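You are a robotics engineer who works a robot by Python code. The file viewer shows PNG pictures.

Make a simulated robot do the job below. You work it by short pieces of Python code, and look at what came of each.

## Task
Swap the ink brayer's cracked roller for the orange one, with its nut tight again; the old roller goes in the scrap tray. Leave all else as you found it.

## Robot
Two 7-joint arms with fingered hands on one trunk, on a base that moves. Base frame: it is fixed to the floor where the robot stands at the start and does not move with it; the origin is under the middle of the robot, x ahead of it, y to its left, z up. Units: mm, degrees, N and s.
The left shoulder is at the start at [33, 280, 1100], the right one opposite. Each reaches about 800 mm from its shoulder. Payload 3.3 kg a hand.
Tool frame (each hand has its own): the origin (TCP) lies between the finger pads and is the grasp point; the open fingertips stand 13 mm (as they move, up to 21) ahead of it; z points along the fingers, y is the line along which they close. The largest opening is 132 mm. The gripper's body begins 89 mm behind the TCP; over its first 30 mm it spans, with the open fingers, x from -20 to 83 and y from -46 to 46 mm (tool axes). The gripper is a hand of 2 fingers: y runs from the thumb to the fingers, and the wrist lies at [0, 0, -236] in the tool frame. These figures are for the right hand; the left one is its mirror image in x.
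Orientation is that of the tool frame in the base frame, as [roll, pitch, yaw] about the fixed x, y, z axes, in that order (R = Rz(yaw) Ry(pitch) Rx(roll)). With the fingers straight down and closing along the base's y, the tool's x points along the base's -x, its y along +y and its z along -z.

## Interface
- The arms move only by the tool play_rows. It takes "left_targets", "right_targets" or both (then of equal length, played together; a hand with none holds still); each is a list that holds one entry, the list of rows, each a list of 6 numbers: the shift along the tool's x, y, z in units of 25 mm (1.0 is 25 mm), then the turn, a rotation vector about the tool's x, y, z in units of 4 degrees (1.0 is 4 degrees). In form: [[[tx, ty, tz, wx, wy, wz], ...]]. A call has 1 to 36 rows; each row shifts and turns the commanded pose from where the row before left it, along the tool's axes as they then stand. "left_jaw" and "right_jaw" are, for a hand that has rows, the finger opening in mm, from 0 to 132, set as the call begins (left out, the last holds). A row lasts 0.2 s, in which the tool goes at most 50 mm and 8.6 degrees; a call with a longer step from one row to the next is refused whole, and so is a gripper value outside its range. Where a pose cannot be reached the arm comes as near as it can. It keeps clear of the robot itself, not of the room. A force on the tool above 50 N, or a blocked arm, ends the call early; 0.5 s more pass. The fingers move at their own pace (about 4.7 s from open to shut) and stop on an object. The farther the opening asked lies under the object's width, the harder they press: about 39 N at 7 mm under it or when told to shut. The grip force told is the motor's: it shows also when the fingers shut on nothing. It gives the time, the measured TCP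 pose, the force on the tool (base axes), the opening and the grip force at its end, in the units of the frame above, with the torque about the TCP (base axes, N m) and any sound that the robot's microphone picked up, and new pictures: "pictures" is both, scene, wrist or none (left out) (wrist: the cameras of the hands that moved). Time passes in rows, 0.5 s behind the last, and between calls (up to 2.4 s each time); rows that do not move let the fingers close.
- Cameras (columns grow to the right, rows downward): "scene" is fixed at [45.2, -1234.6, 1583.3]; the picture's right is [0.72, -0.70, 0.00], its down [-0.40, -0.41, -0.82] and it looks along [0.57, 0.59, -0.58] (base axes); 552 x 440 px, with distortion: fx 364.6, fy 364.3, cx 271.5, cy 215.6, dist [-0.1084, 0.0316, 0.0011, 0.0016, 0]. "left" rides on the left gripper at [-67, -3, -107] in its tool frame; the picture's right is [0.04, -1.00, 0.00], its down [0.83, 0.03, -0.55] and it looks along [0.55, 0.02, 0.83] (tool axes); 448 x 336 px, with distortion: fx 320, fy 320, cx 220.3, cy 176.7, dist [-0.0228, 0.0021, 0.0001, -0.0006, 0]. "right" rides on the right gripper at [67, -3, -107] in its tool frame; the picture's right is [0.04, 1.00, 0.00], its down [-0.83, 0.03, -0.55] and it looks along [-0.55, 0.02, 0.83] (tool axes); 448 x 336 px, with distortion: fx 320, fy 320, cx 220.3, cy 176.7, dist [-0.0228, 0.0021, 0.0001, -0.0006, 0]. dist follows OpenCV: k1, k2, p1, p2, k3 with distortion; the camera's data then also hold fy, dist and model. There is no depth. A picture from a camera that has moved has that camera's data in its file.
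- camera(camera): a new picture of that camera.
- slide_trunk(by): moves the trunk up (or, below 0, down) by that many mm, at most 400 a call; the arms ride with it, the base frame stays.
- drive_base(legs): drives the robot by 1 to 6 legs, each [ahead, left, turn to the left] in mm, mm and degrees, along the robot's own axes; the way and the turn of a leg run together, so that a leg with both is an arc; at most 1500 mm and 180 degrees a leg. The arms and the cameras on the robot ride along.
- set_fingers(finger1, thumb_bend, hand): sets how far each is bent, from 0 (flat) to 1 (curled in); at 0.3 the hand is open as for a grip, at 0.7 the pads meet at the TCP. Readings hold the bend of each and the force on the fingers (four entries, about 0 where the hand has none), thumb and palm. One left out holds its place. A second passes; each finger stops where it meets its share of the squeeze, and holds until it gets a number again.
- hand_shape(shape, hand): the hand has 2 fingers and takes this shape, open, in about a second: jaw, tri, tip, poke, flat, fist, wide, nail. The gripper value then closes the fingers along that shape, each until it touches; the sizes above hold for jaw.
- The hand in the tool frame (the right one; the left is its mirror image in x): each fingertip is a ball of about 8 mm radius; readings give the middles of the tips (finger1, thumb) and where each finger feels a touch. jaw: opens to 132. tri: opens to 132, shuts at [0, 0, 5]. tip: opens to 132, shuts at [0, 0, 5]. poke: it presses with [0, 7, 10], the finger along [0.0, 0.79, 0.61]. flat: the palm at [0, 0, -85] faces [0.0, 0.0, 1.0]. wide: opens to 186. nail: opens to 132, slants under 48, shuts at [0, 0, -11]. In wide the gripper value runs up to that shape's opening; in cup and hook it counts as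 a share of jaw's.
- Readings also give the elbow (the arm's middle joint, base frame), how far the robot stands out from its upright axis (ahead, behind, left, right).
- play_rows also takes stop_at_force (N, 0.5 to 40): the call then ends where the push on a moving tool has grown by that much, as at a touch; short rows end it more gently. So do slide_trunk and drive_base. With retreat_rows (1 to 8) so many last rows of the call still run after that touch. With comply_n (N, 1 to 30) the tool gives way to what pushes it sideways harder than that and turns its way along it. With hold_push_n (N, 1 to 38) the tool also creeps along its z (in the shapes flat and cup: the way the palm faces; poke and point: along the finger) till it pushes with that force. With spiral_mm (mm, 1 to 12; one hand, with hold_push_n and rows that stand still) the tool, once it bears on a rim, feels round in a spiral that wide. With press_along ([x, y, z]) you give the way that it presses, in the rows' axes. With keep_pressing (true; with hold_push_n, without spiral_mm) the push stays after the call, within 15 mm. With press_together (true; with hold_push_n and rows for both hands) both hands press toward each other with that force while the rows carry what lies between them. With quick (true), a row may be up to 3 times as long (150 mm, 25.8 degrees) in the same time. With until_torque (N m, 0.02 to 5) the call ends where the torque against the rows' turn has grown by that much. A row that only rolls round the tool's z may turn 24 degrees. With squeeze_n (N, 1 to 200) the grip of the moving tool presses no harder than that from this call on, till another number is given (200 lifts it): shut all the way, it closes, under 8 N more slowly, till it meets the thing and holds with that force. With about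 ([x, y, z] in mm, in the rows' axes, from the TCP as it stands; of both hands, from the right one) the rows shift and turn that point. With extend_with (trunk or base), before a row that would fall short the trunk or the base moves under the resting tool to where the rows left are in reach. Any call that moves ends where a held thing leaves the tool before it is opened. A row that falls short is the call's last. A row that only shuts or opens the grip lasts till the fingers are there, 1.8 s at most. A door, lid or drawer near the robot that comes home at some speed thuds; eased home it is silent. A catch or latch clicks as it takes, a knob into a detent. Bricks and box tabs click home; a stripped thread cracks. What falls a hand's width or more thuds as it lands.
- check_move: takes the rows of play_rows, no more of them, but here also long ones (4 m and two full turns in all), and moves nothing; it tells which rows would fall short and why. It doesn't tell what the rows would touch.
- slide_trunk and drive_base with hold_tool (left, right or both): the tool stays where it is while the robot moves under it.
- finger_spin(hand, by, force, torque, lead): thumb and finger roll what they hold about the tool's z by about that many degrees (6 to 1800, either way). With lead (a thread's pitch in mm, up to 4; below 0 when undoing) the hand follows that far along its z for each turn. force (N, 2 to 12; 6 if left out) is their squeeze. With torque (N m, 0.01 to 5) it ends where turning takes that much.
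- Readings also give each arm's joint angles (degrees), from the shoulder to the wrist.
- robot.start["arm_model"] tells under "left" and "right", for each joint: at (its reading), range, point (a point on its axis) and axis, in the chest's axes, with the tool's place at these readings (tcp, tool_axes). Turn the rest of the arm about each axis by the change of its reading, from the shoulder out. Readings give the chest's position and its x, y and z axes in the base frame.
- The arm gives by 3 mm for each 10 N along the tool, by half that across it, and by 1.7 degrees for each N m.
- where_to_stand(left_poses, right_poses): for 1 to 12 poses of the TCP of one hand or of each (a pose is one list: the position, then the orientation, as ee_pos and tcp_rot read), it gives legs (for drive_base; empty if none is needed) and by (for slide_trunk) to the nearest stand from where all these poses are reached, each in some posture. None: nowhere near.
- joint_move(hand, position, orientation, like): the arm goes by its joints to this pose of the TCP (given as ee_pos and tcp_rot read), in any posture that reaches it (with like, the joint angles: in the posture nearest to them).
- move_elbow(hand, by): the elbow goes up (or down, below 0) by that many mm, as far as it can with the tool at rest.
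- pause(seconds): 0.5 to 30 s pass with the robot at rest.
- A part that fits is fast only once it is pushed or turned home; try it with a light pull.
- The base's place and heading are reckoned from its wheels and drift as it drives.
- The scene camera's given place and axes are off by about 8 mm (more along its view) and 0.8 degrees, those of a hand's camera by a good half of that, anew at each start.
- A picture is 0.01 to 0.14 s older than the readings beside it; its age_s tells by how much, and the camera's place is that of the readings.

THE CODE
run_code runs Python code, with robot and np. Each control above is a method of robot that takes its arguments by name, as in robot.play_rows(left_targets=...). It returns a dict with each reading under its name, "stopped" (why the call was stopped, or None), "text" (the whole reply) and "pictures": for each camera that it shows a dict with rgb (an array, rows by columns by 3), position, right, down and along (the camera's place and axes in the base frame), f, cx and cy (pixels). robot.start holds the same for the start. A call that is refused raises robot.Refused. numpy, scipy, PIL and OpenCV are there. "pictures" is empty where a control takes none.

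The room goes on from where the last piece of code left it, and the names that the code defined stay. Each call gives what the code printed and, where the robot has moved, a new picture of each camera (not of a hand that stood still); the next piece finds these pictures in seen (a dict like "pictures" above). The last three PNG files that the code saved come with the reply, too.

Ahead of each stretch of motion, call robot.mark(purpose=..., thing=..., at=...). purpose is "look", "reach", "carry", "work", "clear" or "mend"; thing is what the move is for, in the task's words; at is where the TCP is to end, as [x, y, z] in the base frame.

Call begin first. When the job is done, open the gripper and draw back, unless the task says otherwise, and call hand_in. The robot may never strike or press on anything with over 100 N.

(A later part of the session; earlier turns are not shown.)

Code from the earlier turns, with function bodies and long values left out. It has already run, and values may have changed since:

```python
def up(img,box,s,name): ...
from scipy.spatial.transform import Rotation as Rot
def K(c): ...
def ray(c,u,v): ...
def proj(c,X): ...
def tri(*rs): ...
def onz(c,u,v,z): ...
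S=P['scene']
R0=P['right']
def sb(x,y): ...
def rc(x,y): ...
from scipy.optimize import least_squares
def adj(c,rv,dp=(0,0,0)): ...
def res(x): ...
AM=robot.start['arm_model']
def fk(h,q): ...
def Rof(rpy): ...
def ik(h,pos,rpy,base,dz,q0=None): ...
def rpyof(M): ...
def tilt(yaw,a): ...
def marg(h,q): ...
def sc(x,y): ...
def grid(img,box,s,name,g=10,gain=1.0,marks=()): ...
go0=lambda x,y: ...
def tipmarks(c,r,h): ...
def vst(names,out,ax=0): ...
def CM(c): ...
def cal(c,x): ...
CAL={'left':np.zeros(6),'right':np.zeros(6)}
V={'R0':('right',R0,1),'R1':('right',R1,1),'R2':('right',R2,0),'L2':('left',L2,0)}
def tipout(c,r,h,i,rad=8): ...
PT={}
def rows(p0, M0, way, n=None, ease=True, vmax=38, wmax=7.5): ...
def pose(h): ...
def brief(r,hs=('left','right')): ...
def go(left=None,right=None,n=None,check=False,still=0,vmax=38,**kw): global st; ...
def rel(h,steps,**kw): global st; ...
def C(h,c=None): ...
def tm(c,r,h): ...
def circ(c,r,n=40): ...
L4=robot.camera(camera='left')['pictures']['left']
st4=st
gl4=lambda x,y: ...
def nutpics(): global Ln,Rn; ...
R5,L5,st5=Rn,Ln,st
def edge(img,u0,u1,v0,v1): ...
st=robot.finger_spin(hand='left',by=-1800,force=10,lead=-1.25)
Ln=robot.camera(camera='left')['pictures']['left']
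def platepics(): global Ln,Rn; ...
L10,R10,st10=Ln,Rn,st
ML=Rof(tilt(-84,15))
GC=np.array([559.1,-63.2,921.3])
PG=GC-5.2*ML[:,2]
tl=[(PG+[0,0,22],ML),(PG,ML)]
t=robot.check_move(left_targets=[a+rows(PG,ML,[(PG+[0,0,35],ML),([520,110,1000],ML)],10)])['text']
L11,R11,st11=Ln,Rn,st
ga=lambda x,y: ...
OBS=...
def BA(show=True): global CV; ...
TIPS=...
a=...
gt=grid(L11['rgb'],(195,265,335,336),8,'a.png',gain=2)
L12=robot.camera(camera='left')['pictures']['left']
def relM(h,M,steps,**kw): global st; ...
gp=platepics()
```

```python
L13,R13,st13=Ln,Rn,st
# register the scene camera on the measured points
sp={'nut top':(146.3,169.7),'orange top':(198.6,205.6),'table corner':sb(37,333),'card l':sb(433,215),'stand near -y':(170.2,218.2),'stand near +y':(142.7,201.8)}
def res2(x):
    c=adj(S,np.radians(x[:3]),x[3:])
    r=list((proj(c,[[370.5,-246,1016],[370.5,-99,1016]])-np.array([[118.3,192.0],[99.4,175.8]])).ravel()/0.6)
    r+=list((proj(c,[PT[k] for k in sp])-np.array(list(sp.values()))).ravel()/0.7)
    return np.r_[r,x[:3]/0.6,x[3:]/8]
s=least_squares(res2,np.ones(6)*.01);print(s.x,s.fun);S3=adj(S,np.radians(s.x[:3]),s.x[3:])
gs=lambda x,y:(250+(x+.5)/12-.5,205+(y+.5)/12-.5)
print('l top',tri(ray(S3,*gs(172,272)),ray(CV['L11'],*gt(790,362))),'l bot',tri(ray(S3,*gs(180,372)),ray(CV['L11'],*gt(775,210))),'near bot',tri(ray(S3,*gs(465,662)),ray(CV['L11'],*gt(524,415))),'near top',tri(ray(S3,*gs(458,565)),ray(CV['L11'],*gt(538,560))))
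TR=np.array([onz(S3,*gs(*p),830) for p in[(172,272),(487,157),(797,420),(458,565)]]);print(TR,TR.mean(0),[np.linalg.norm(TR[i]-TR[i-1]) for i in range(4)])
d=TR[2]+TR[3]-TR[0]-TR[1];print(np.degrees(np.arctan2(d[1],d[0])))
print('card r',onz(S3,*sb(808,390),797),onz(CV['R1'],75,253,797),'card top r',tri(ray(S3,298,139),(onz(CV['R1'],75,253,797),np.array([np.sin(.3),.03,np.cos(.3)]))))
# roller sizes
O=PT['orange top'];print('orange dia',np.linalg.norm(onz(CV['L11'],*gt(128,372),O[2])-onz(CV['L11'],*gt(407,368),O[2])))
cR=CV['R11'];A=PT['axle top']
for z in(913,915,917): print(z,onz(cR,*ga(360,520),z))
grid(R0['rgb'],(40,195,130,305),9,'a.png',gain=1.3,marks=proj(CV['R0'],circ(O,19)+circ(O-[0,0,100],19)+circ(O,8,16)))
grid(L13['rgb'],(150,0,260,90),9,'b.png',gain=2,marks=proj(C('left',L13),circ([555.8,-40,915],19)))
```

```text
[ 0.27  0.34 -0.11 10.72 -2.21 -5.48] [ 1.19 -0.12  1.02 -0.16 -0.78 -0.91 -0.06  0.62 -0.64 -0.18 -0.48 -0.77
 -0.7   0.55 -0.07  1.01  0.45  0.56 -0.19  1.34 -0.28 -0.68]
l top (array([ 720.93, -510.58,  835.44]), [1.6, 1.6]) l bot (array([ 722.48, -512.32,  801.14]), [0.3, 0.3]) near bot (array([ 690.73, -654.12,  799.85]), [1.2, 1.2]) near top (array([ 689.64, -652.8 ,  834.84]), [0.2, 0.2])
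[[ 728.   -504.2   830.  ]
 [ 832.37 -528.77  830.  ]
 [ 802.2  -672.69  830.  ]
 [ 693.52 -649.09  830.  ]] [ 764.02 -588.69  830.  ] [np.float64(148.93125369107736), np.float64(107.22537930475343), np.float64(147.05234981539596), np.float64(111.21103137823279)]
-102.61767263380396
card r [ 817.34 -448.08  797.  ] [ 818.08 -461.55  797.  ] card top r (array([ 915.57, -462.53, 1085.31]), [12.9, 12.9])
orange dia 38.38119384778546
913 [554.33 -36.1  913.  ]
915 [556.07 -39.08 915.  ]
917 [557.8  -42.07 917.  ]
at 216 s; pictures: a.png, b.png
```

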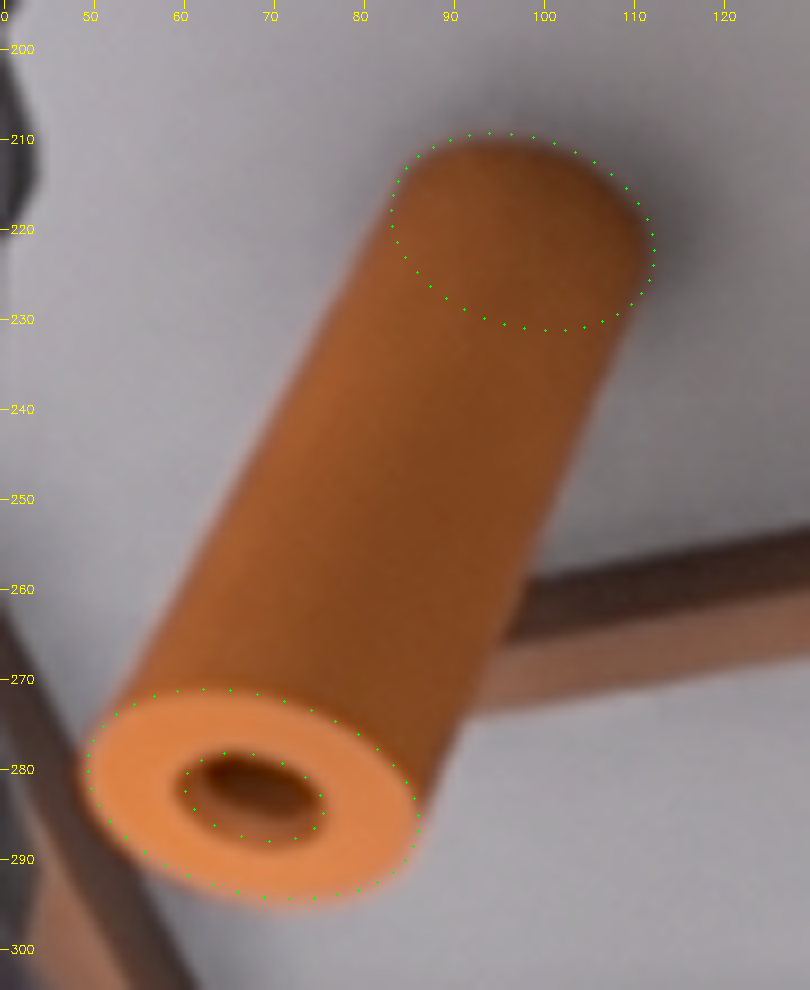

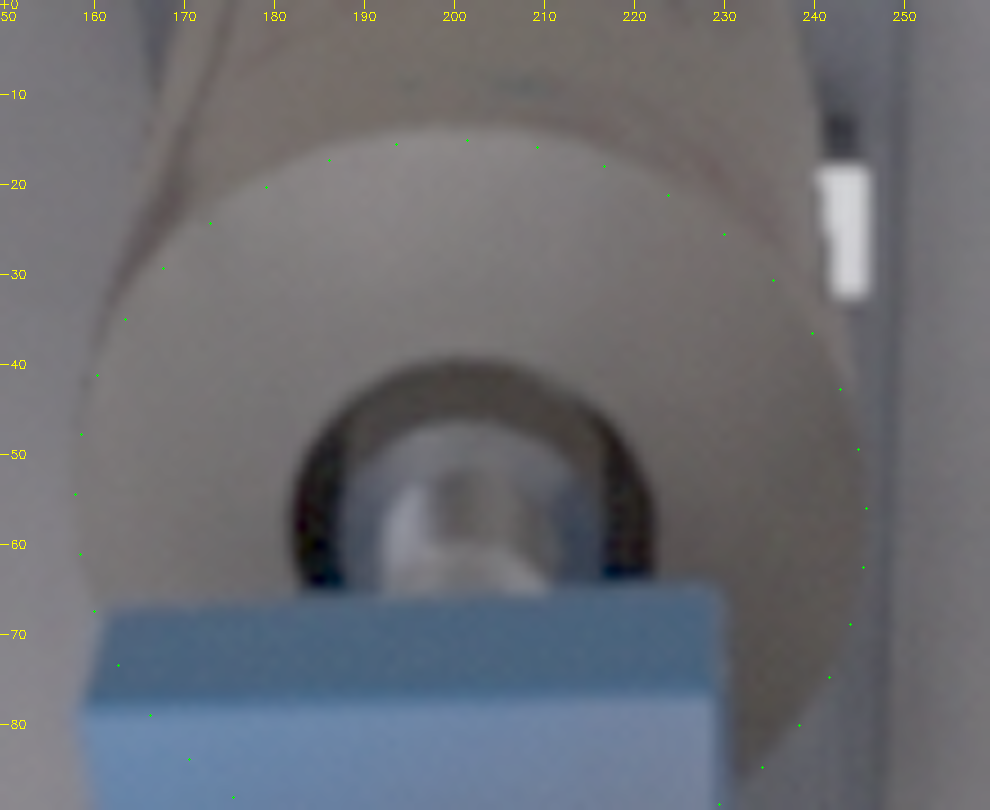

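```python
AX=np.array([556.0,-39.8,0])
MR=Rof(tilt(-84,-45));GR=AX+[0,0,889];PR=GR-5.5*MR[:,2]
MT=Rof(tilt(-102.6,36));GT=np.array([768,-573,834]);PTR=GT-5.5*MT[:,2]
def seq(h,way,start=None):
    p,M=start or pose(h);out=[]
    for q,Nn in way:
        Nn=Rof(Nn) if np.shape(Nn)==(3,) else Nn;q=np.array(q,float)
        out.append([float(a) for a in np.r_[M.T@(q-p)/25,np.degrees(Rot.from_matrix(M.T@Nn).as_rotvec())/4]]);p,M=q,Nn
    return out
wr=[(PR-50*MR[:,2]+[0,0,20],MR),(PR,MR),(PR+[0,0,60],MR),(PR+[0,0,135],MR),([670,-200,1030],tilt(-84,-25)),([740,-400,1010],tilt(-93,5)),(PTR+[0,0,70],MT),(PTR,MT),(PTR+[0,0,90],MT)]
wl=[([545,90,985],ML)]*len(wr)
print(robot.check_move(left_targets=[seq('left',wl)],right_targets=[seq('right',wr)])['text'])
def ik2(h,pos,M,q0=None):
    Cc=np.array(st['chest axes']).T;cp=np.array(st['chest position']);M=Rof(M) if np.shape(M)==(3,) else M
    pt=Cc.T@(np.array(pos)-cp);Rt=Cc.T@M;rg=np.array(AM[h]['range']);mid=rg.mean(1);hw=(rg[:,1]-rg[:,0])/2
    def f(q):
        p,Rm=fk(h,q);return np.r_[p-pt,200*Rot.from_matrix(Rt.T@Rm).as_rotvec(),0.5*((q-mid)/hw)**4]
    s=least_squares(f,np.clip(st[h+'_joint angles'] if q0 is None else q0,rg[:,0]+1,rg[:,1]-1),bounds=(rg[:,0],rg[:,1]),max_nfev=60)
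    return s.x.round(0),round(np.linalg.norm(s.fun[:6]),1)
for p,M in wr: print(p,*ik2('right',p,M))
for yw,tl_ in[(-84,-15),(-60,-15),(-40,-15),(-60,-20),(-40,-20)]:
    print(yw,tl_,ik2('right',O-[0,0,15],tilt(yw,tl_)),ik2('right',AX+[0,0,1030],tilt(yw,tl_)),ik2('right',AX+[0,0,900],tilt(yw,tl_)))
```

```text
right hand would fall short: row 9 (row 9: joint 3, 5 at its end (1 is at the shoulder); short by 9.0 mm and 0.0 degrees; another posture of the arm reaches the last pose; with extend_with the robot looks for a place from which the rows are in reach)
left fingertips at the last pose, as now bent (base frame): [[527.0, 88.0, 980.0], [561.0, 92.0, 981.0]]
right fingertips at the last pose, as now bent (base frame): [[697.0, -557.0, 926.0], [841.0, -589.0, 927.0]]
[560.1  -78.83 948.24] [  80.   37. -102.  125.  -33.  -31.    7.] 0.0
[556.41 -43.67 892.89] [  72.   29. -104.  112.  -24.  -30.   -3.] 0.0
[556.41 -43.67 952.89] [  83.   30. -102.  119.  -33.  -29.   10.] 0.0
[ 556.41  -43.67 1027.89] [ 91.  30. -91. 124. -49. -24.  25.] 0.0
[670, -200, 1030] [ 111.   51. -104.  123.  -60.    6.   14.] 0.0
[740, -400, 1010] [ 133.   53. -136.  115.  -76.   18.    2.] 0.0
[ 768.71 -569.85  908.45] [ 106.   46. -147.   88.  -81.    9.   -8.] 0.0
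[ 768.71 -569.85  838.45] [  89.   45. -138.   76.  -78.    4.  -11.] 0.0
[ 768.71 -569.85  928.45] [ 110.   47. -147.   90.  -84.   10.   -8.] 0.0
-84 -15 (array([  84.,   62., -108.,  141.,  -62.,  -24.,   11.]), np.float64(0.0)) (array([ 116.,    3., -108.,   97.,  -58.,   14.,   38.]), np.float64(0.0)) (array([  93.,    2., -108.,   90.,  -59.,   -5.,   27.]), np.float64(0.0))
-60 -15 (array([  84.,   62., -105.,  136.,  -62.,  -14.,  -16.]), np.float64(0.0)) (array([ 114.,    4., -108.,   92.,  -57.,   21.,    9.]), np.float64(0.0)) (array([  92.,    3., -107.,   85.,  -58.,    3.,   -2.]), np.float64(0.0))
-40 -15 (array([  87.,   59., -108.,  131.,  -63.,   -6.,  -36.]), np.float64(0.0)) (array([ 114.,    2., -109.,   85.,  -58.,   29.,  -15.]), np.float64(0.0)) (array([  92.,    1., -108.,   77.,  -59.,   12.,  -25.]), np.float64(0.0))
-60 -20 (array([ 76.,  69., -97., 134., -59., -11., -25.]), np.float64(0.0)) (array([ 111.,    9., -105.,   96.,  -56.,   17.,    8.]), np.float64(0.0)) (array([  89.,    9., -103.,   89.,  -56.,   -0.,   -5.]), np.float64(0.0))
-40 -20 (array([  82.,   64., -103.,  128.,  -61.,   -2.,  -44.]), np.float64(0.0)) (array([ 111.,    7., -107.,   87.,  -56.,   28.,  -16.]), np.float64(0.0)) (array([  90.,    5., -106.,   79.,  -57.,   12.,  -28.]), np.float64(0.0))
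at 216 s; pictures: scene
```

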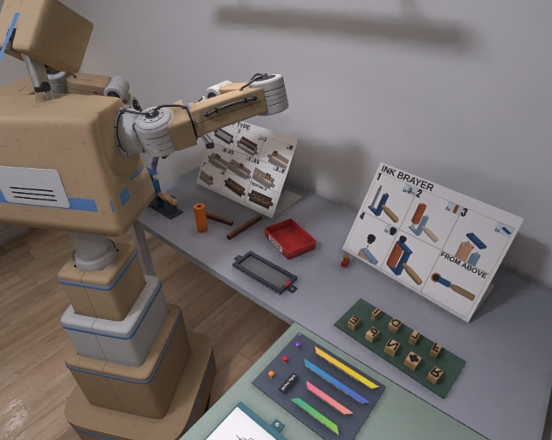

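```python
DL=np.array([-14,155,32.])
p0=pose('left')[0];rl=rows(p0,ML,[(p0+DL,ML)],8)
pre=PR-55*MR[:,2]+[0,0,18]
rr_=rows(*pose('right'),[(pre,MR)],8)
robot.mark(purpose="reach",thing="the cracked roller",at=[float(v) for v in PR])
st=robot.play_rows(left_targets=[rl],right_targets=[rr_],right_jaw=62);brief(st)
R14=robot.camera(camera='right')['pictures']['right'];L14=robot.camera(camera='left')['pictures']['left'];st14=st
mk=circ(AX+[0,0,915],19)+[PT['axle top'],PT['pin hole']]
g14=grid(R14['rgb'],(100,20,360,220),4,'a.png',gain=1.5,marks=list(proj(C('right',R14),mk))+tm(C('right',R14),st,'right'))
h14=grid(L14['rgb'],(130,170,310,320),6,'b.png',gain=2,marks=list(proj(C('left',L14),mk))+tm(C('left',L14),st,'right'))
```

```text
t 219.0 stopped None
  > left joints allow a turn about the tool's z of: [140.0, -240.0]
  > right joints allow a turn about the tool's z of: [160.0, -190.0]
left {'ee_pos': [545.9, 90.8, 984.7], 'tcp_rot': [179.9, -15.2, -83.8], 'force': [-0.3, 0.2, -0.5], 'moment': [0.03, 0.01, -0.05], 'grip_width': 20.8, 'grip_force': 24.9, 'finger forces': [22.6, 0.0, 0.0, 0.0, 22.5, 0.1], 'fingertips': [[0.1, 19.1, 3.8], [0.1, -14.9, 3.5]], 'joint angles': [107.2, 6.9, -119.1, 67.4, -61.0, 37.8, -53.8]}
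right {'ee_pos': [562.6, -80.9, 949.1], 'tcp_rot': [180.0, 44.9, -83.9], 'force': [-0.4, -0.1, 0.8], 'moment': [-0.01, 0.02, -0.01], 'grip_width': 61.4, 'grip_force': 0.1, 'finger forces': [0.0, 0.1, 0.0, 0.0, 0.0, 0.0], 'fingertips': [[0.8, 38.9, 5.5], [0.7, -39.0, 4.8]], 'joint angles': [90.5, 35.1, -115.0, 126.5, -23.2, -30.3, 9.2]}
at 219 s; pictures: scene, right, left, a.png, b.png
```

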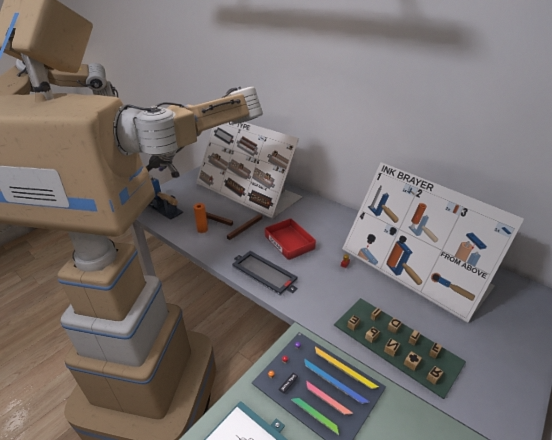

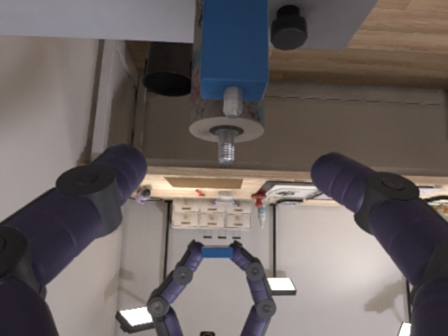

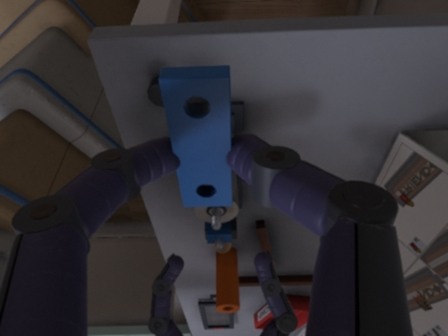

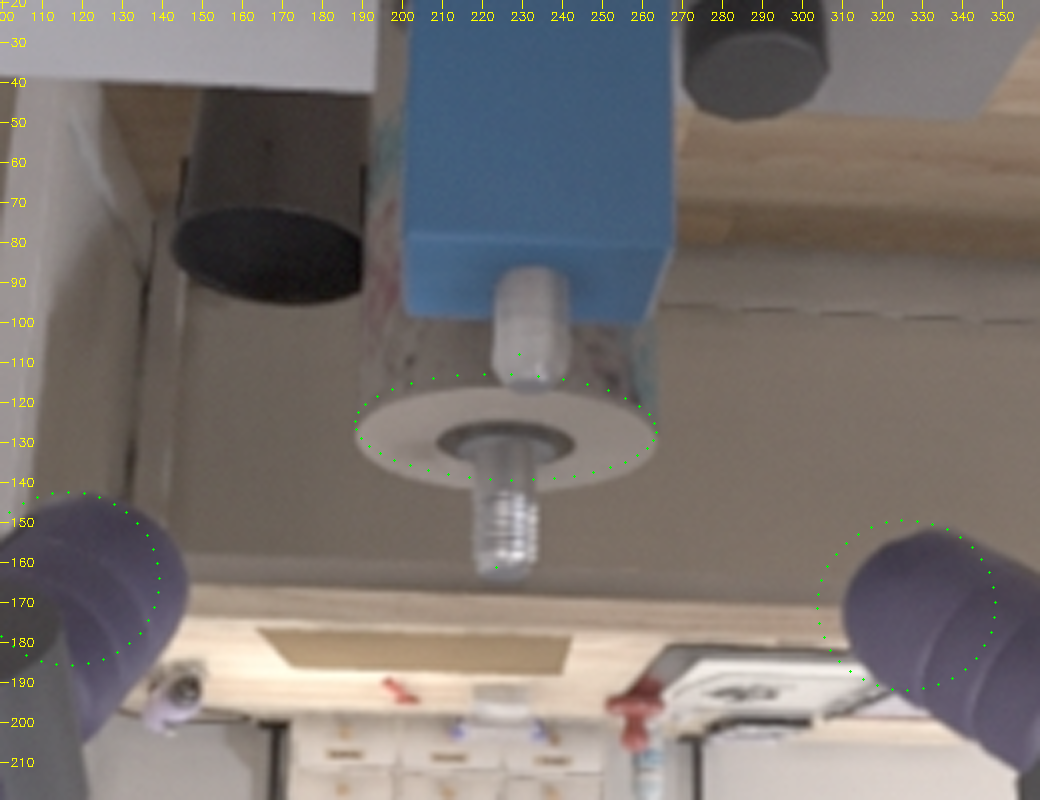

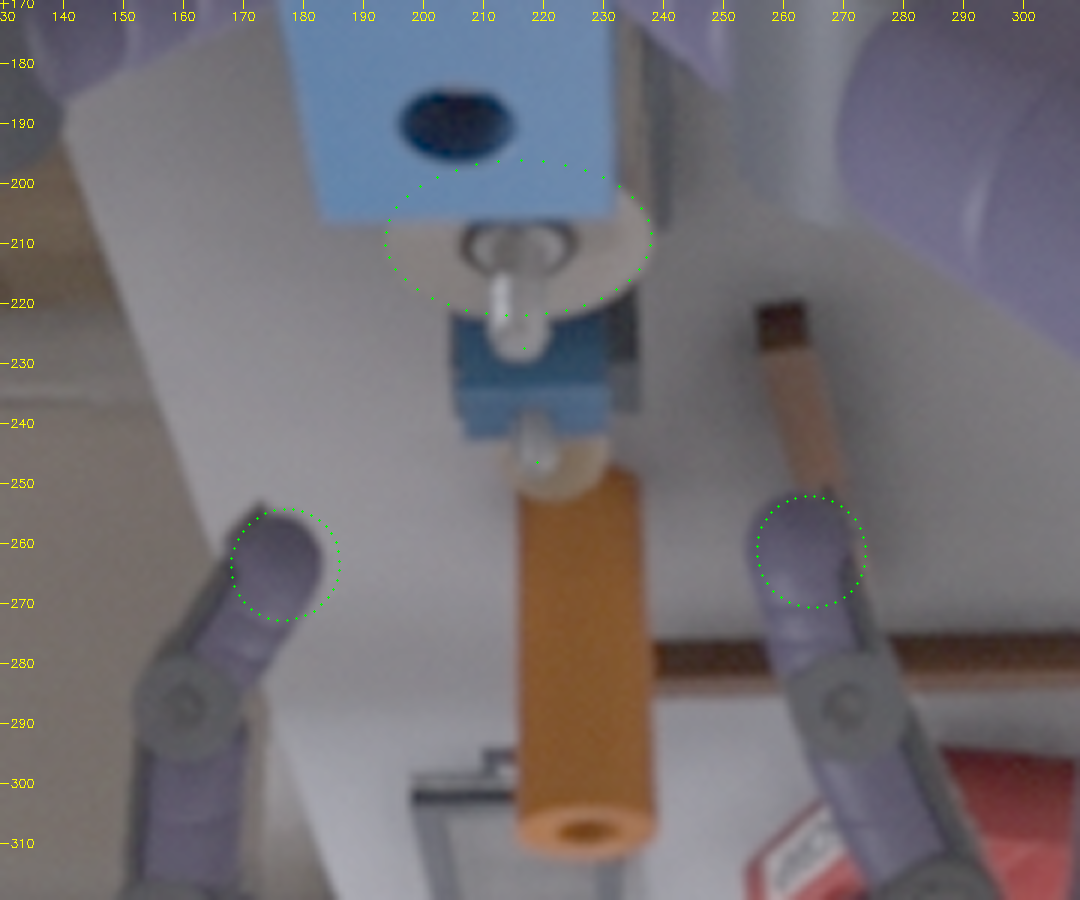

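```python
cR,cL=C('right',R14),C('left',L14)
f1=tri(ray(cR,332,174),ray(cL,174,263.5));th=tri(ray(cR,124,165.5),ray(cL,262.8,260.5));rt=tri(ray(cR,226,129.7),ray(cL,216,209.7));at=tri(ray(cR,225,162.5),ray(cL,216,227.3))
print(f1,th,rt,at)
mid=(f1[0]+th[0])/2;d=np.r_[rt[0][:2],889]-mid;print(mid,d,PR-pre)
p0=pose('right')[0]
robot.mark(purpose="reach",thing="the cracked roller",at=[float(v) for v in PR])
st=robot.play_rows(right_targets=[rows(p0,MR,[(p0+d,MR)],6)],right_jaw=54,stop_at_force=6);brief(st,['right'])
def both():
    global Rn,Ln
    Rn=robot.camera(camera='right')['pictures']['right'];Ln=robot.camera(camera='left')['pictures']['left']
both()
h15=grid(Ln['rgb'],(130,150,310,330),5,'b.png',gain=2,marks=list(proj(C('left',Ln),mk))+tm(C('left',Ln),st,'right'))
```

```text
(array([520.71, -80.64, 945.3 ]), [0.2, 0.2]) (array([598.97, -72.14, 945.16]), [0.1, 0.1]) (array([555.87, -38.71, 915.6 ]), [0.1, 0.1]) (array([555.85, -39.06, 933.01]), [0.0, 0.0])
[559.84 -76.39 945.23] [ -3.97  37.68 -56.23] [ -4.07  38.68 -56.89]
t 222.2 stopped None
  > right joints allow a turn about the tool's z of: [190.0, -190.0]
right {'ee_pos': [558.0, -43.6, 894.6], 'tcp_rot': [179.9, 45.0, -83.8], 'force': [0.8, 0.5, 0.1], 'moment': [0.0, 0.0, 0.0], 'grip_width': 53.6, 'grip_force': 0.2, 'finger forces': [0.0, 0.0, 0.1, 0.0, 0.1, 0.0], 'fingertips': [[-0.1, 34.2, 4.9], [-0.3, -35.2, 3.9]], 'joint angles': [80.7, 27.4, -115.3, 113.1, -16.6, -29.8, 1.1]}
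at 222 s; pictures: scene, right, b.png
```

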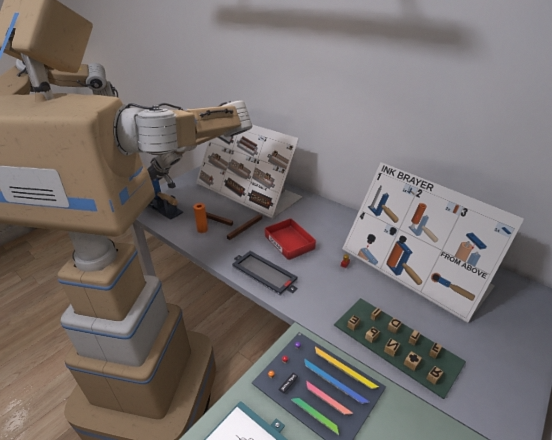

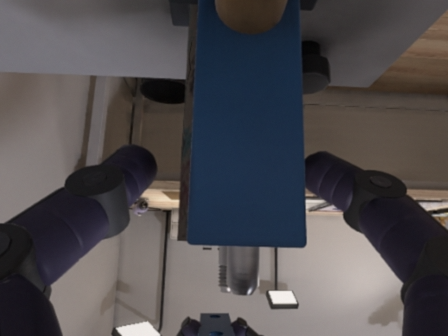

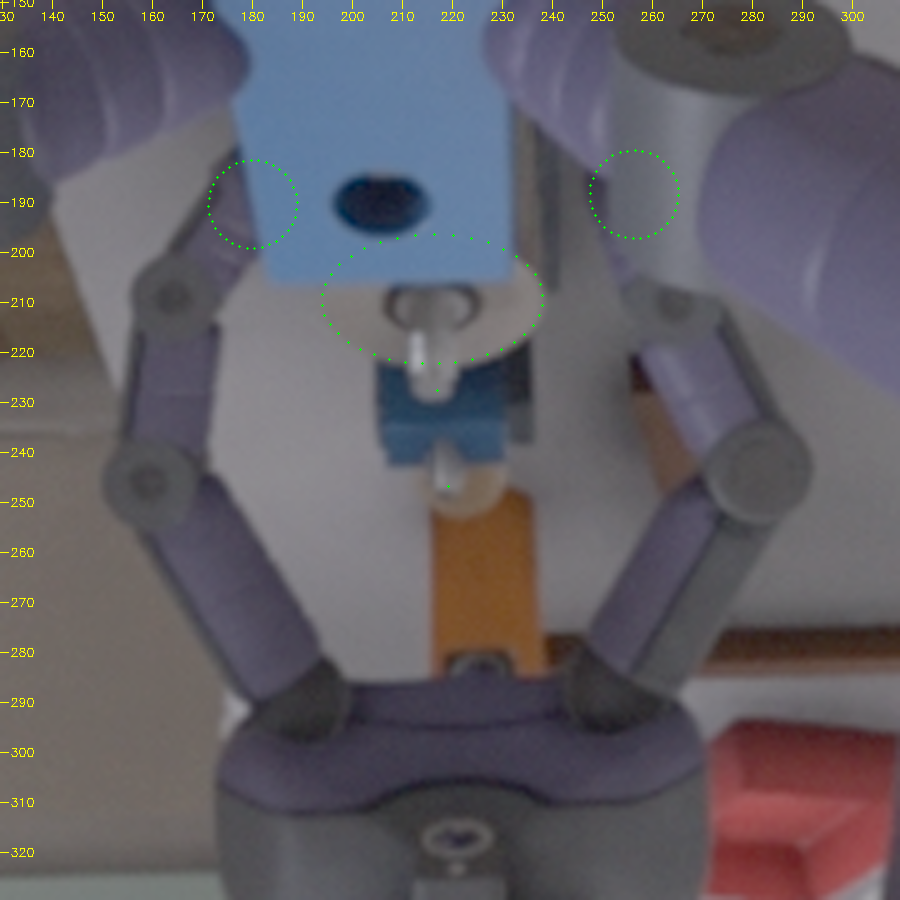

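```python
robot.mark(purpose="work",thing="the cracked roller",at=[557,-43.6,1025])
relM('right',MR,[[0,0,0]]*3,right_jaw=0,squeeze_n=35)
st15=st;print(st.get('right_mean force'))
if 33<st['right_grip_width']<40:
    relM('right',MR,[[0,0,5]]*26,stop_at_force=8)
both()
h15=grid(Ln['rgb'],(130,170,310,336),5,'b.png',gain=2,marks=list(proj(C('left',Ln),mk)))
```

```text
t 224.0 stopped None
  > right joints allow a turn about the tool's z of: [190.0, -190.0]
right {'ee_pos': [557.1, -44.5, 893.4], 'tcp_rot': [179.9, 45.0, -83.8], 'force': [0.0, -0.4, -0.5], 'moment': [-0.03, 0.01, -0.02], 'grip_width': 31.9, 'grip_force': 35.2, 'finger forces': [30.5, 0.1, 0.0, 0.0, 30.6, 0.1], 'fingertips': [[0.4, 23.6, 5.4], [0.5, -23.3, 3.6]], 'joint angles': [80.6, 27.5, -115.4, 113.1, -16.5, -29.8, 1.0]}
[0.2, -0.1, -0.03]
at 224 s; pictures: scene, right, b.png
```

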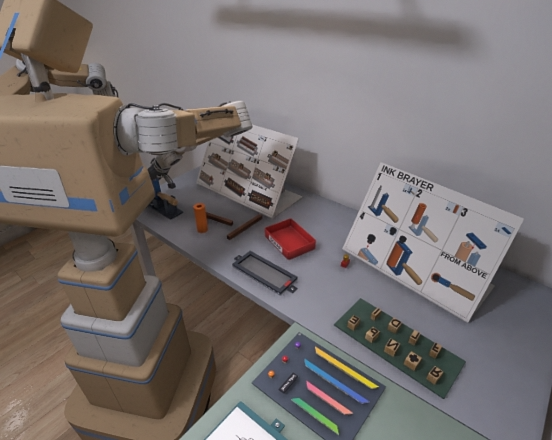

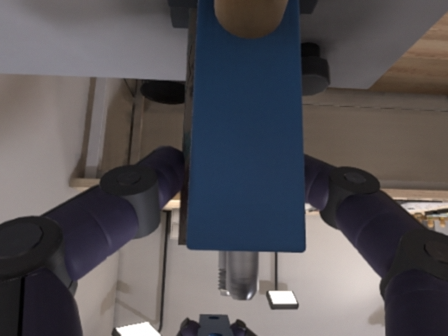

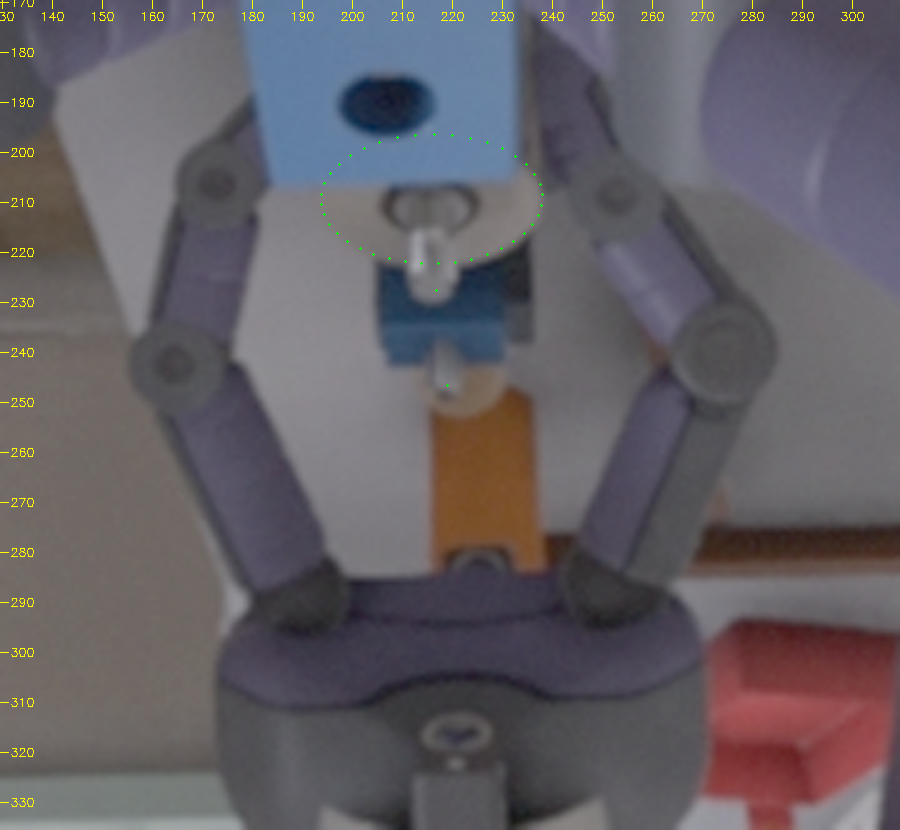

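```python
robot.mark(purpose="work",thing="the cracked roller",at=[557,-43.6,1025])
relM('right',MR,[[0,0,5]]*26,stop_at_force=8)
both()
h15=grid(Ln['rgb'],(130,170,310,336),5,'b.png',gain=2,marks=list(proj(C('left',Ln),mk[-2:])))
```

```text
t 229.7 stopped None
  > right joints allow a turn about the tool's z of: [150.0, -200.0]
right {'ee_pos': [557.8, -45.0, 1022.8], 'tcp_rot': [179.9, 45.0, -83.8], 'force': [-0.6, -0.8, -1.0], 'moment': [-0.01, 0.0, 0.02], 'grip_width': 31.9, 'grip_force': 35.3, 'finger forces': [30.6, 0.0, 0.0, 0.0, 30.6, 0.0], 'fingertips': [[0.4, 23.6, 5.4], [0.5, -23.3, 3.6]], 'joint angles': [102.5, 28.5, -107.3, 125.5, -35.8, -22.8, 27.4]}
at 230 s; pictures: scene, right, b.png
```

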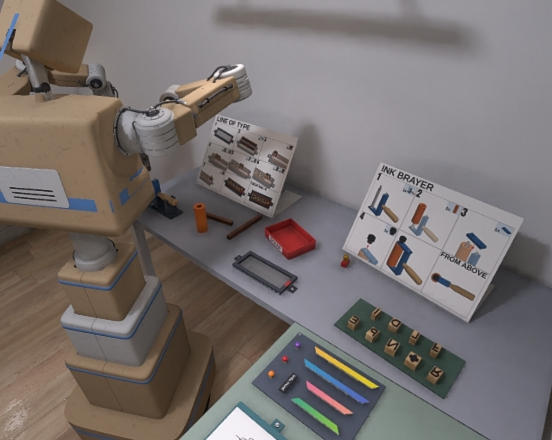

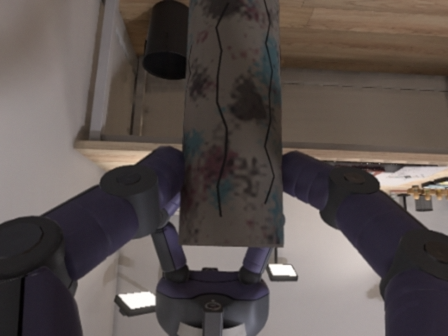

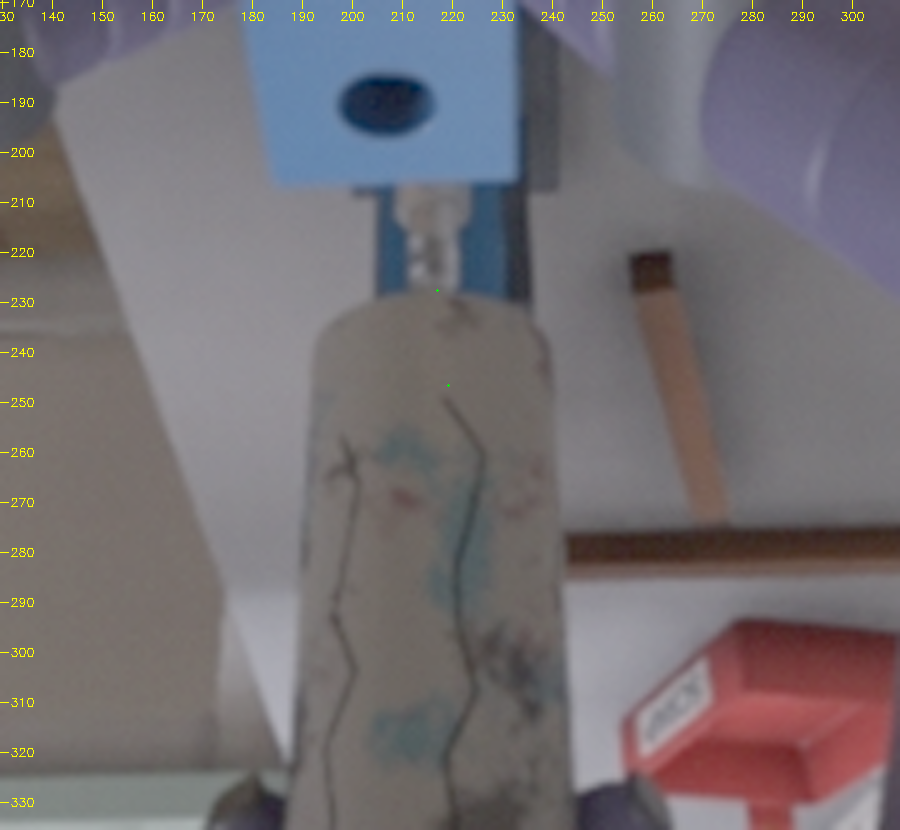

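```python
L16,R16,st16=Ln,Rn,st
wr=[([650,-180,1035],tilt(-84,-30)),([735,-400,995],tilt(-93,0)),([765,-565,900],tilt(-102.6,28))]
w=[(p,Rof(o)) for p,o in wr];n=rows(*pose('right'),w,vmax=32);a=rows(*pose('right'),w,n,vmax=32)
t=robot.check_move(right_targets=[a])['text'];print(n,t)
if 'fall short' not in t:
    robot.mark(purpose="carry",thing="the cracked roller, to the scrap tray",at=[float(v) for v in PTR])
    st=robot.play_rows(right_targets=[a]);brief(st,['right'])
    both()
    g17=grid(Rn['rgb'],(0,0,448,336),2.5,'a.png',gain=1.4,g=20,marks=list(proj(C('right',Rn),[[721,-510.6,835],[689.6,-652.8,835]])))
    h17=grid(Ln['rgb'],(170,170,270,280),8,'b.png',gain=2,marks=list(proj(C('left',Ln),mk[-2:])))
```

```text
21 every row is in reach
right fingertips at the last pose, as now bent (base frame): [[739.0, -563.0, 897.0], [785.0, -573.0, 898.0]]
t 234.4 stopped None
  > right joints allow a turn about the tool's z of: [180.0, -160.0]
right {'ee_pos': [764.1, -565.5, 902.1], 'tcp_rot': [-179.9, -28.2, -102.9], 'force': [-0.6, 0.3, -1.7], 'moment': [0.03, 0.0, 0.01], 'grip_width': 32.4, 'grip_force': 34.4, 'finger forces': [31.1, 0.0, 0.0, 0.0, 31.1, 0.0], 'fingertips': [[0.4, 23.6, 5.4], [0.5, -23.3, 3.6]], 'joint angles': [108.6, 57.5, -140.1, 95.1, -82.5, 2.7, -8.3]}
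at 234 s; pictures: scene, right, a.png, b.png
```

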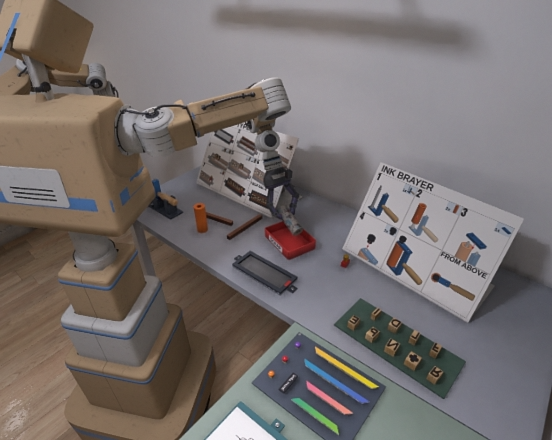

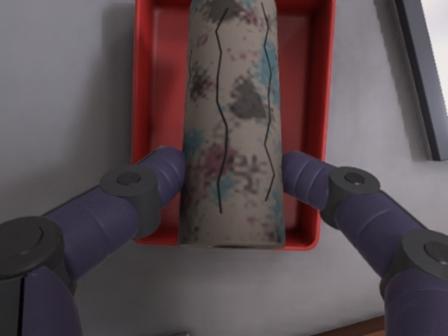

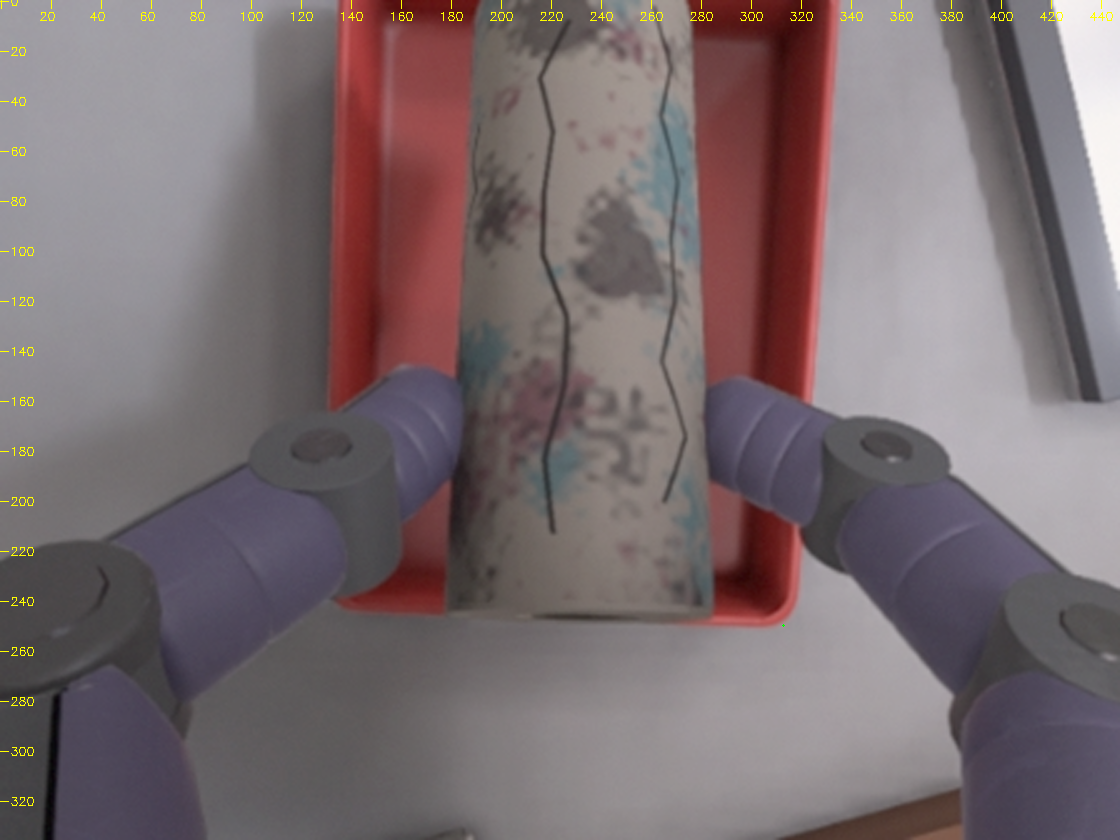

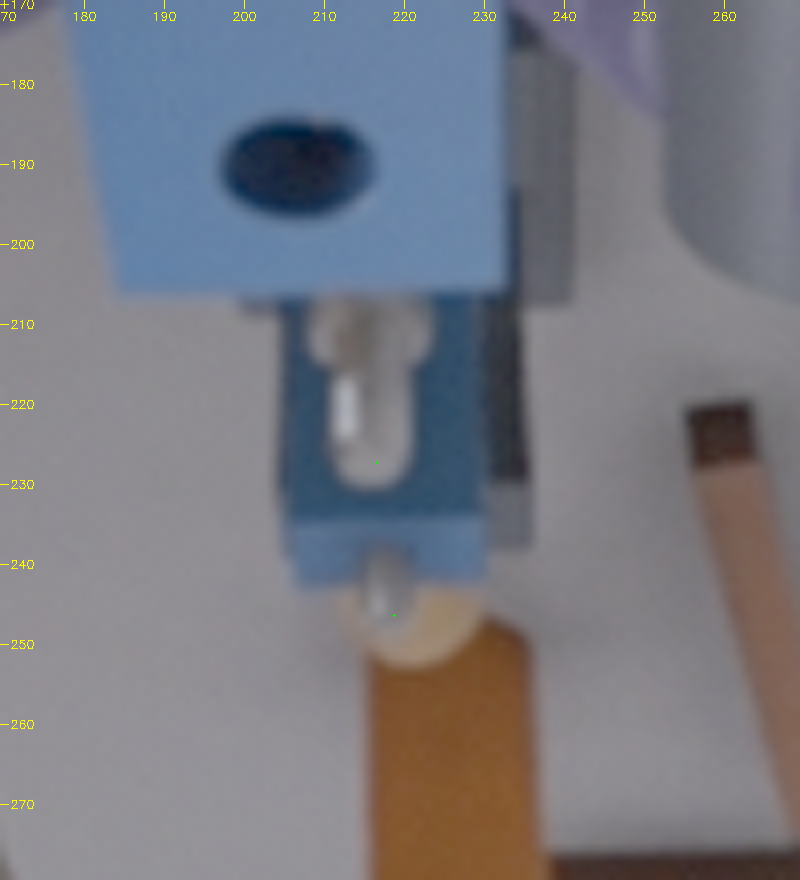

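```python
L17,R17=Ln,Rn
c=C('right',Rn);q=[onz(c,*p,835) for p in[(130,243),(318.5,250),(134,0),(335,0)]];print(np.array(q))
m0=(q[0]+q[1])/2;u=(q[2]-q[0])+(q[3]-q[1]);u/=np.linalg.norm(u);yw=np.degrees(np.arctan2(u[1],u[0]));print(m0,yw,'far floor edge',(onz(c,290,14,800)-m0)@u)
MT=Rof(tilt(yw,37));GT=m0+u*53+np.array([-u[1],u[0],0])*4;GT[2]=842;PTR=GT-5*MT[:,2];print(PTR)
a=rows(*pose('right'),[(PTR,MT)],6);dn=[[float(v) for v in np.r_[MT.T@np.array([0,0,-2.5])/25,0,0,0]]]*9
t=robot.check_move(right_targets=[a+dn])['text'];print(t)
if 'fall short' not in t and np.linalg.norm(PTR[:2]-[768,-572])<15:
    robot.mark(purpose="carry",thing="the cracked roller, into the scrap tray",at=[float(PTR[0]),float(PTR[1]),833.])
    st=robot.play_rows(right_targets=[a+dn],stop_at_force=2.5);brief(st,['right'])
    both();S_=robot.camera(camera='scene')['pictures']['scene']
    grid(S_['rgb'],(250,190,330,270),10,'a.png',gain=1.4)
    grid(Ln['rgb'],(230,270,330,336),8,'b.png',gain=2)
```

```text
[[ 824.44 -534.8   835.  ]
 [ 717.74 -509.7   835.  ]
 [ 794.22 -665.92  835.  ]
 [ 686.28 -646.6   835.  ]]
[ 771.09 -522.25  835.  ] -102.96075535532403 far floor edge 145.84007407430548
[ 763.78 -571.86  845.99]
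every row is in reach
right fingertips at the last pose, as now bent (base frame): [[739.0, -570.0, 819.0], [785.0, -580.0, 820.0]]
t 238.8 stopped stopped in row 14 (right hand): the force on the tool changed by as much as was asked; the commanded pose now lies on the row's line, as far along as the tool got
  > right joints allow a turn about the tool's z of: [180.0, -160.0]
  > stopped in row 14 (right hand): the force on the tool changed by as much as was asked; the commanded pose now lies on the row's line, as far along as the tool got
right {'ee_pos': [763.8, -572.1, 828.4], 'tcp_rot': [-179.9, -37.1, -103.0], 'force': [0.4, 0.3, -0.7], 'moment': [-0.03, 0.03, 0.0], 'grip_width': 32.1, 'grip_force': 34.8, 'finger forces': [31.4, 0.0, 0.0, 0.0, 31.3, 0.1], 'fingertips': [[0.4, 23.6, 5.4], [0.5, -23.3, 3.6]], 'joint angles': [88.8, 43.7, -140.6, 76.8, -75.7, 5.0, -7.8]}
at 239 s; pictures: scene, right, a.png, b.png
```

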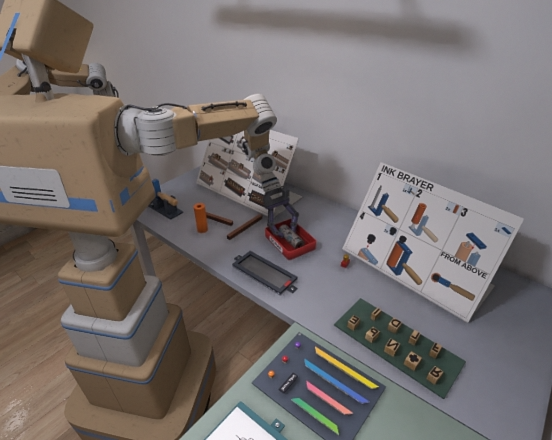

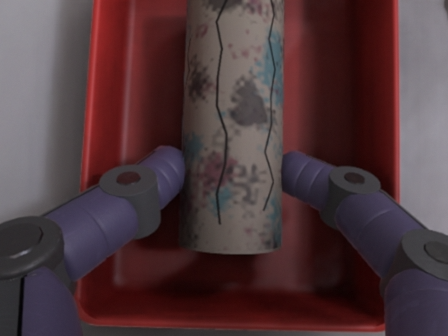

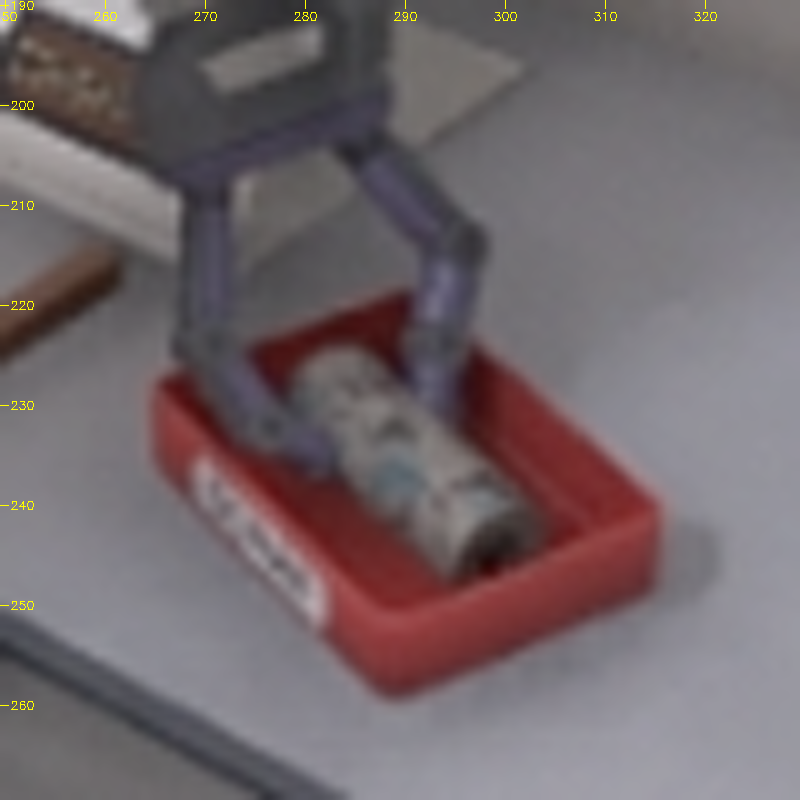

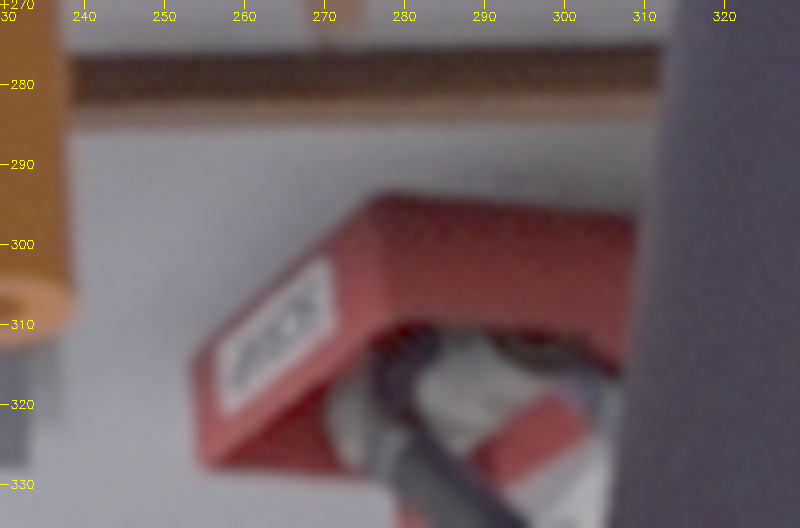

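```python
MO=Rof(tilt(-55,-15));GO=np.array([591.5,-327.8,878]);PO=GO-5*MO[:,2]
p0,M0=pose('right')
w=[(p0+[2,12,50],Rof(tilt(-103,32))),([715,-470,935],Rof(tilt(-85,12))),([625,-360,945],Rof(tilt(-60,-10))),(PO+[4,-6,50],MO)]
n=rows(p0,M0,w);a=rows(p0,M0,w,n)
t=robot.check_move(right_targets=[a+seq('right',[(PO,MO),(PO+[0,0,30],MO),([590,-200,1020],MO),([556,-41,1035],MO),([556,-41,900],MO)],w[-1])])['text'];print(n,t)
if 'fall short' not in t:
    robot.mark(purpose="clear",thing="the cracked roller",at=[float(v) for v in w[0][0]])
    relM('right',MT,[[0,0,0]]*2,right_jaw=44)
    st=robot.play_rows(right_targets=[a[:3]]);brief(st,['right'])
    robot.mark(purpose="reach",thing="the orange roller",at=[float(v) for v in PO])
    st=robot.play_rows(right_targets=[a[3:]],right_jaw=58);brief(st,['right'])
    both()
    g18=grid(Rn['rgb'],(110,10,350,210),4.5,'a.png',gain=1.4,marks=list(proj(C('right',Rn),circ(O,19)+circ(O-[0,0,100],19)))+tm(C('right',Rn),st,'right'))
    h18=grid(Ln['rgb'],(180,236,320,336),7,'b.png',gain=2,marks=list(proj(C('left',Ln),circ(O,19,20)))+tm(C('left',Ln),st,'right'))
```

```text
13 every row is in reach
right fingertips at the last pose, as now bent (base frame): [[535.0, -54.0, 897.0], [573.0, -28.0, 898.0]]
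t 240.9 stopped None
  > right joints allow a turn about the tool's z of: [180.0, -160.0]
right {'ee_pos': [763.4, -571.7, 829.4], 'tcp_rot': [-179.9, -37.0, -103.0], 'force': [-1.0, 0.2, -0.9], 'moment': [0.02, -0.01, -0.01], 'grip_width': 44.3, 'grip_force': 0.1, 'finger forces': [0.1, 0.0, 0.0, 0.1, 0.0, 0.1], 'fingertips': [[0.1, 30.1, 4.9], [-0.3, -29.8, 5.5]], 'joint angles': [88.9, 43.8, -140.5, 77.1, -75.7, 4.9, -7.6]}
t 242.0 stopped None
  > right joints allow a turn about the tool's z of: [180.0, -160.0]
right {'ee_pos': [758.4, -547.2, 887.5], 'tcp_rot': [179.8, -28.6, -100.0], 'force': [-0.2, -0.3, -1.0], 'moment': [0.02, 0.01, -0.03], 'grip_width': 44.3, 'grip_force': 0.1, 'finger forces': [0.0, 0.0, 0.0, 0.0, 0.1, 0.1], 'fingertips': [[0.1, 30.1, 4.9], [-0.3, -29.8, 5.5]], 'joint angles': [103.9, 54.5, -137.0, 95.6, -81.7, 1.4, -6.4]}
t 244.5 stopped None
  > right joints allow a turn about the tool's z of: [180.0, -150.0]
right {'ee_pos': [595.7, -333.1, 934.9], 'tcp_rot': [-179.8, 15.3, -54.9], 'force': [0.6, 0.5, 0.0], 'moment': [0.0, 0.03, 0.01], 'grip_width': 57.1, 'grip_force': 0.0, 'finger forces': [0.1, 0.0, 0.0, 0.0, 0.0, 0.0], 'fingertips': [[0.0, 36.2, 5.2], [0.6, -37.2, 5.4]], 'joint angles': [110.5, 63.1, -122.7, 142.1, -59.0, -2.7, -15.1]}
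at 244 s; pictures: scene, right, a.png, b.png
```

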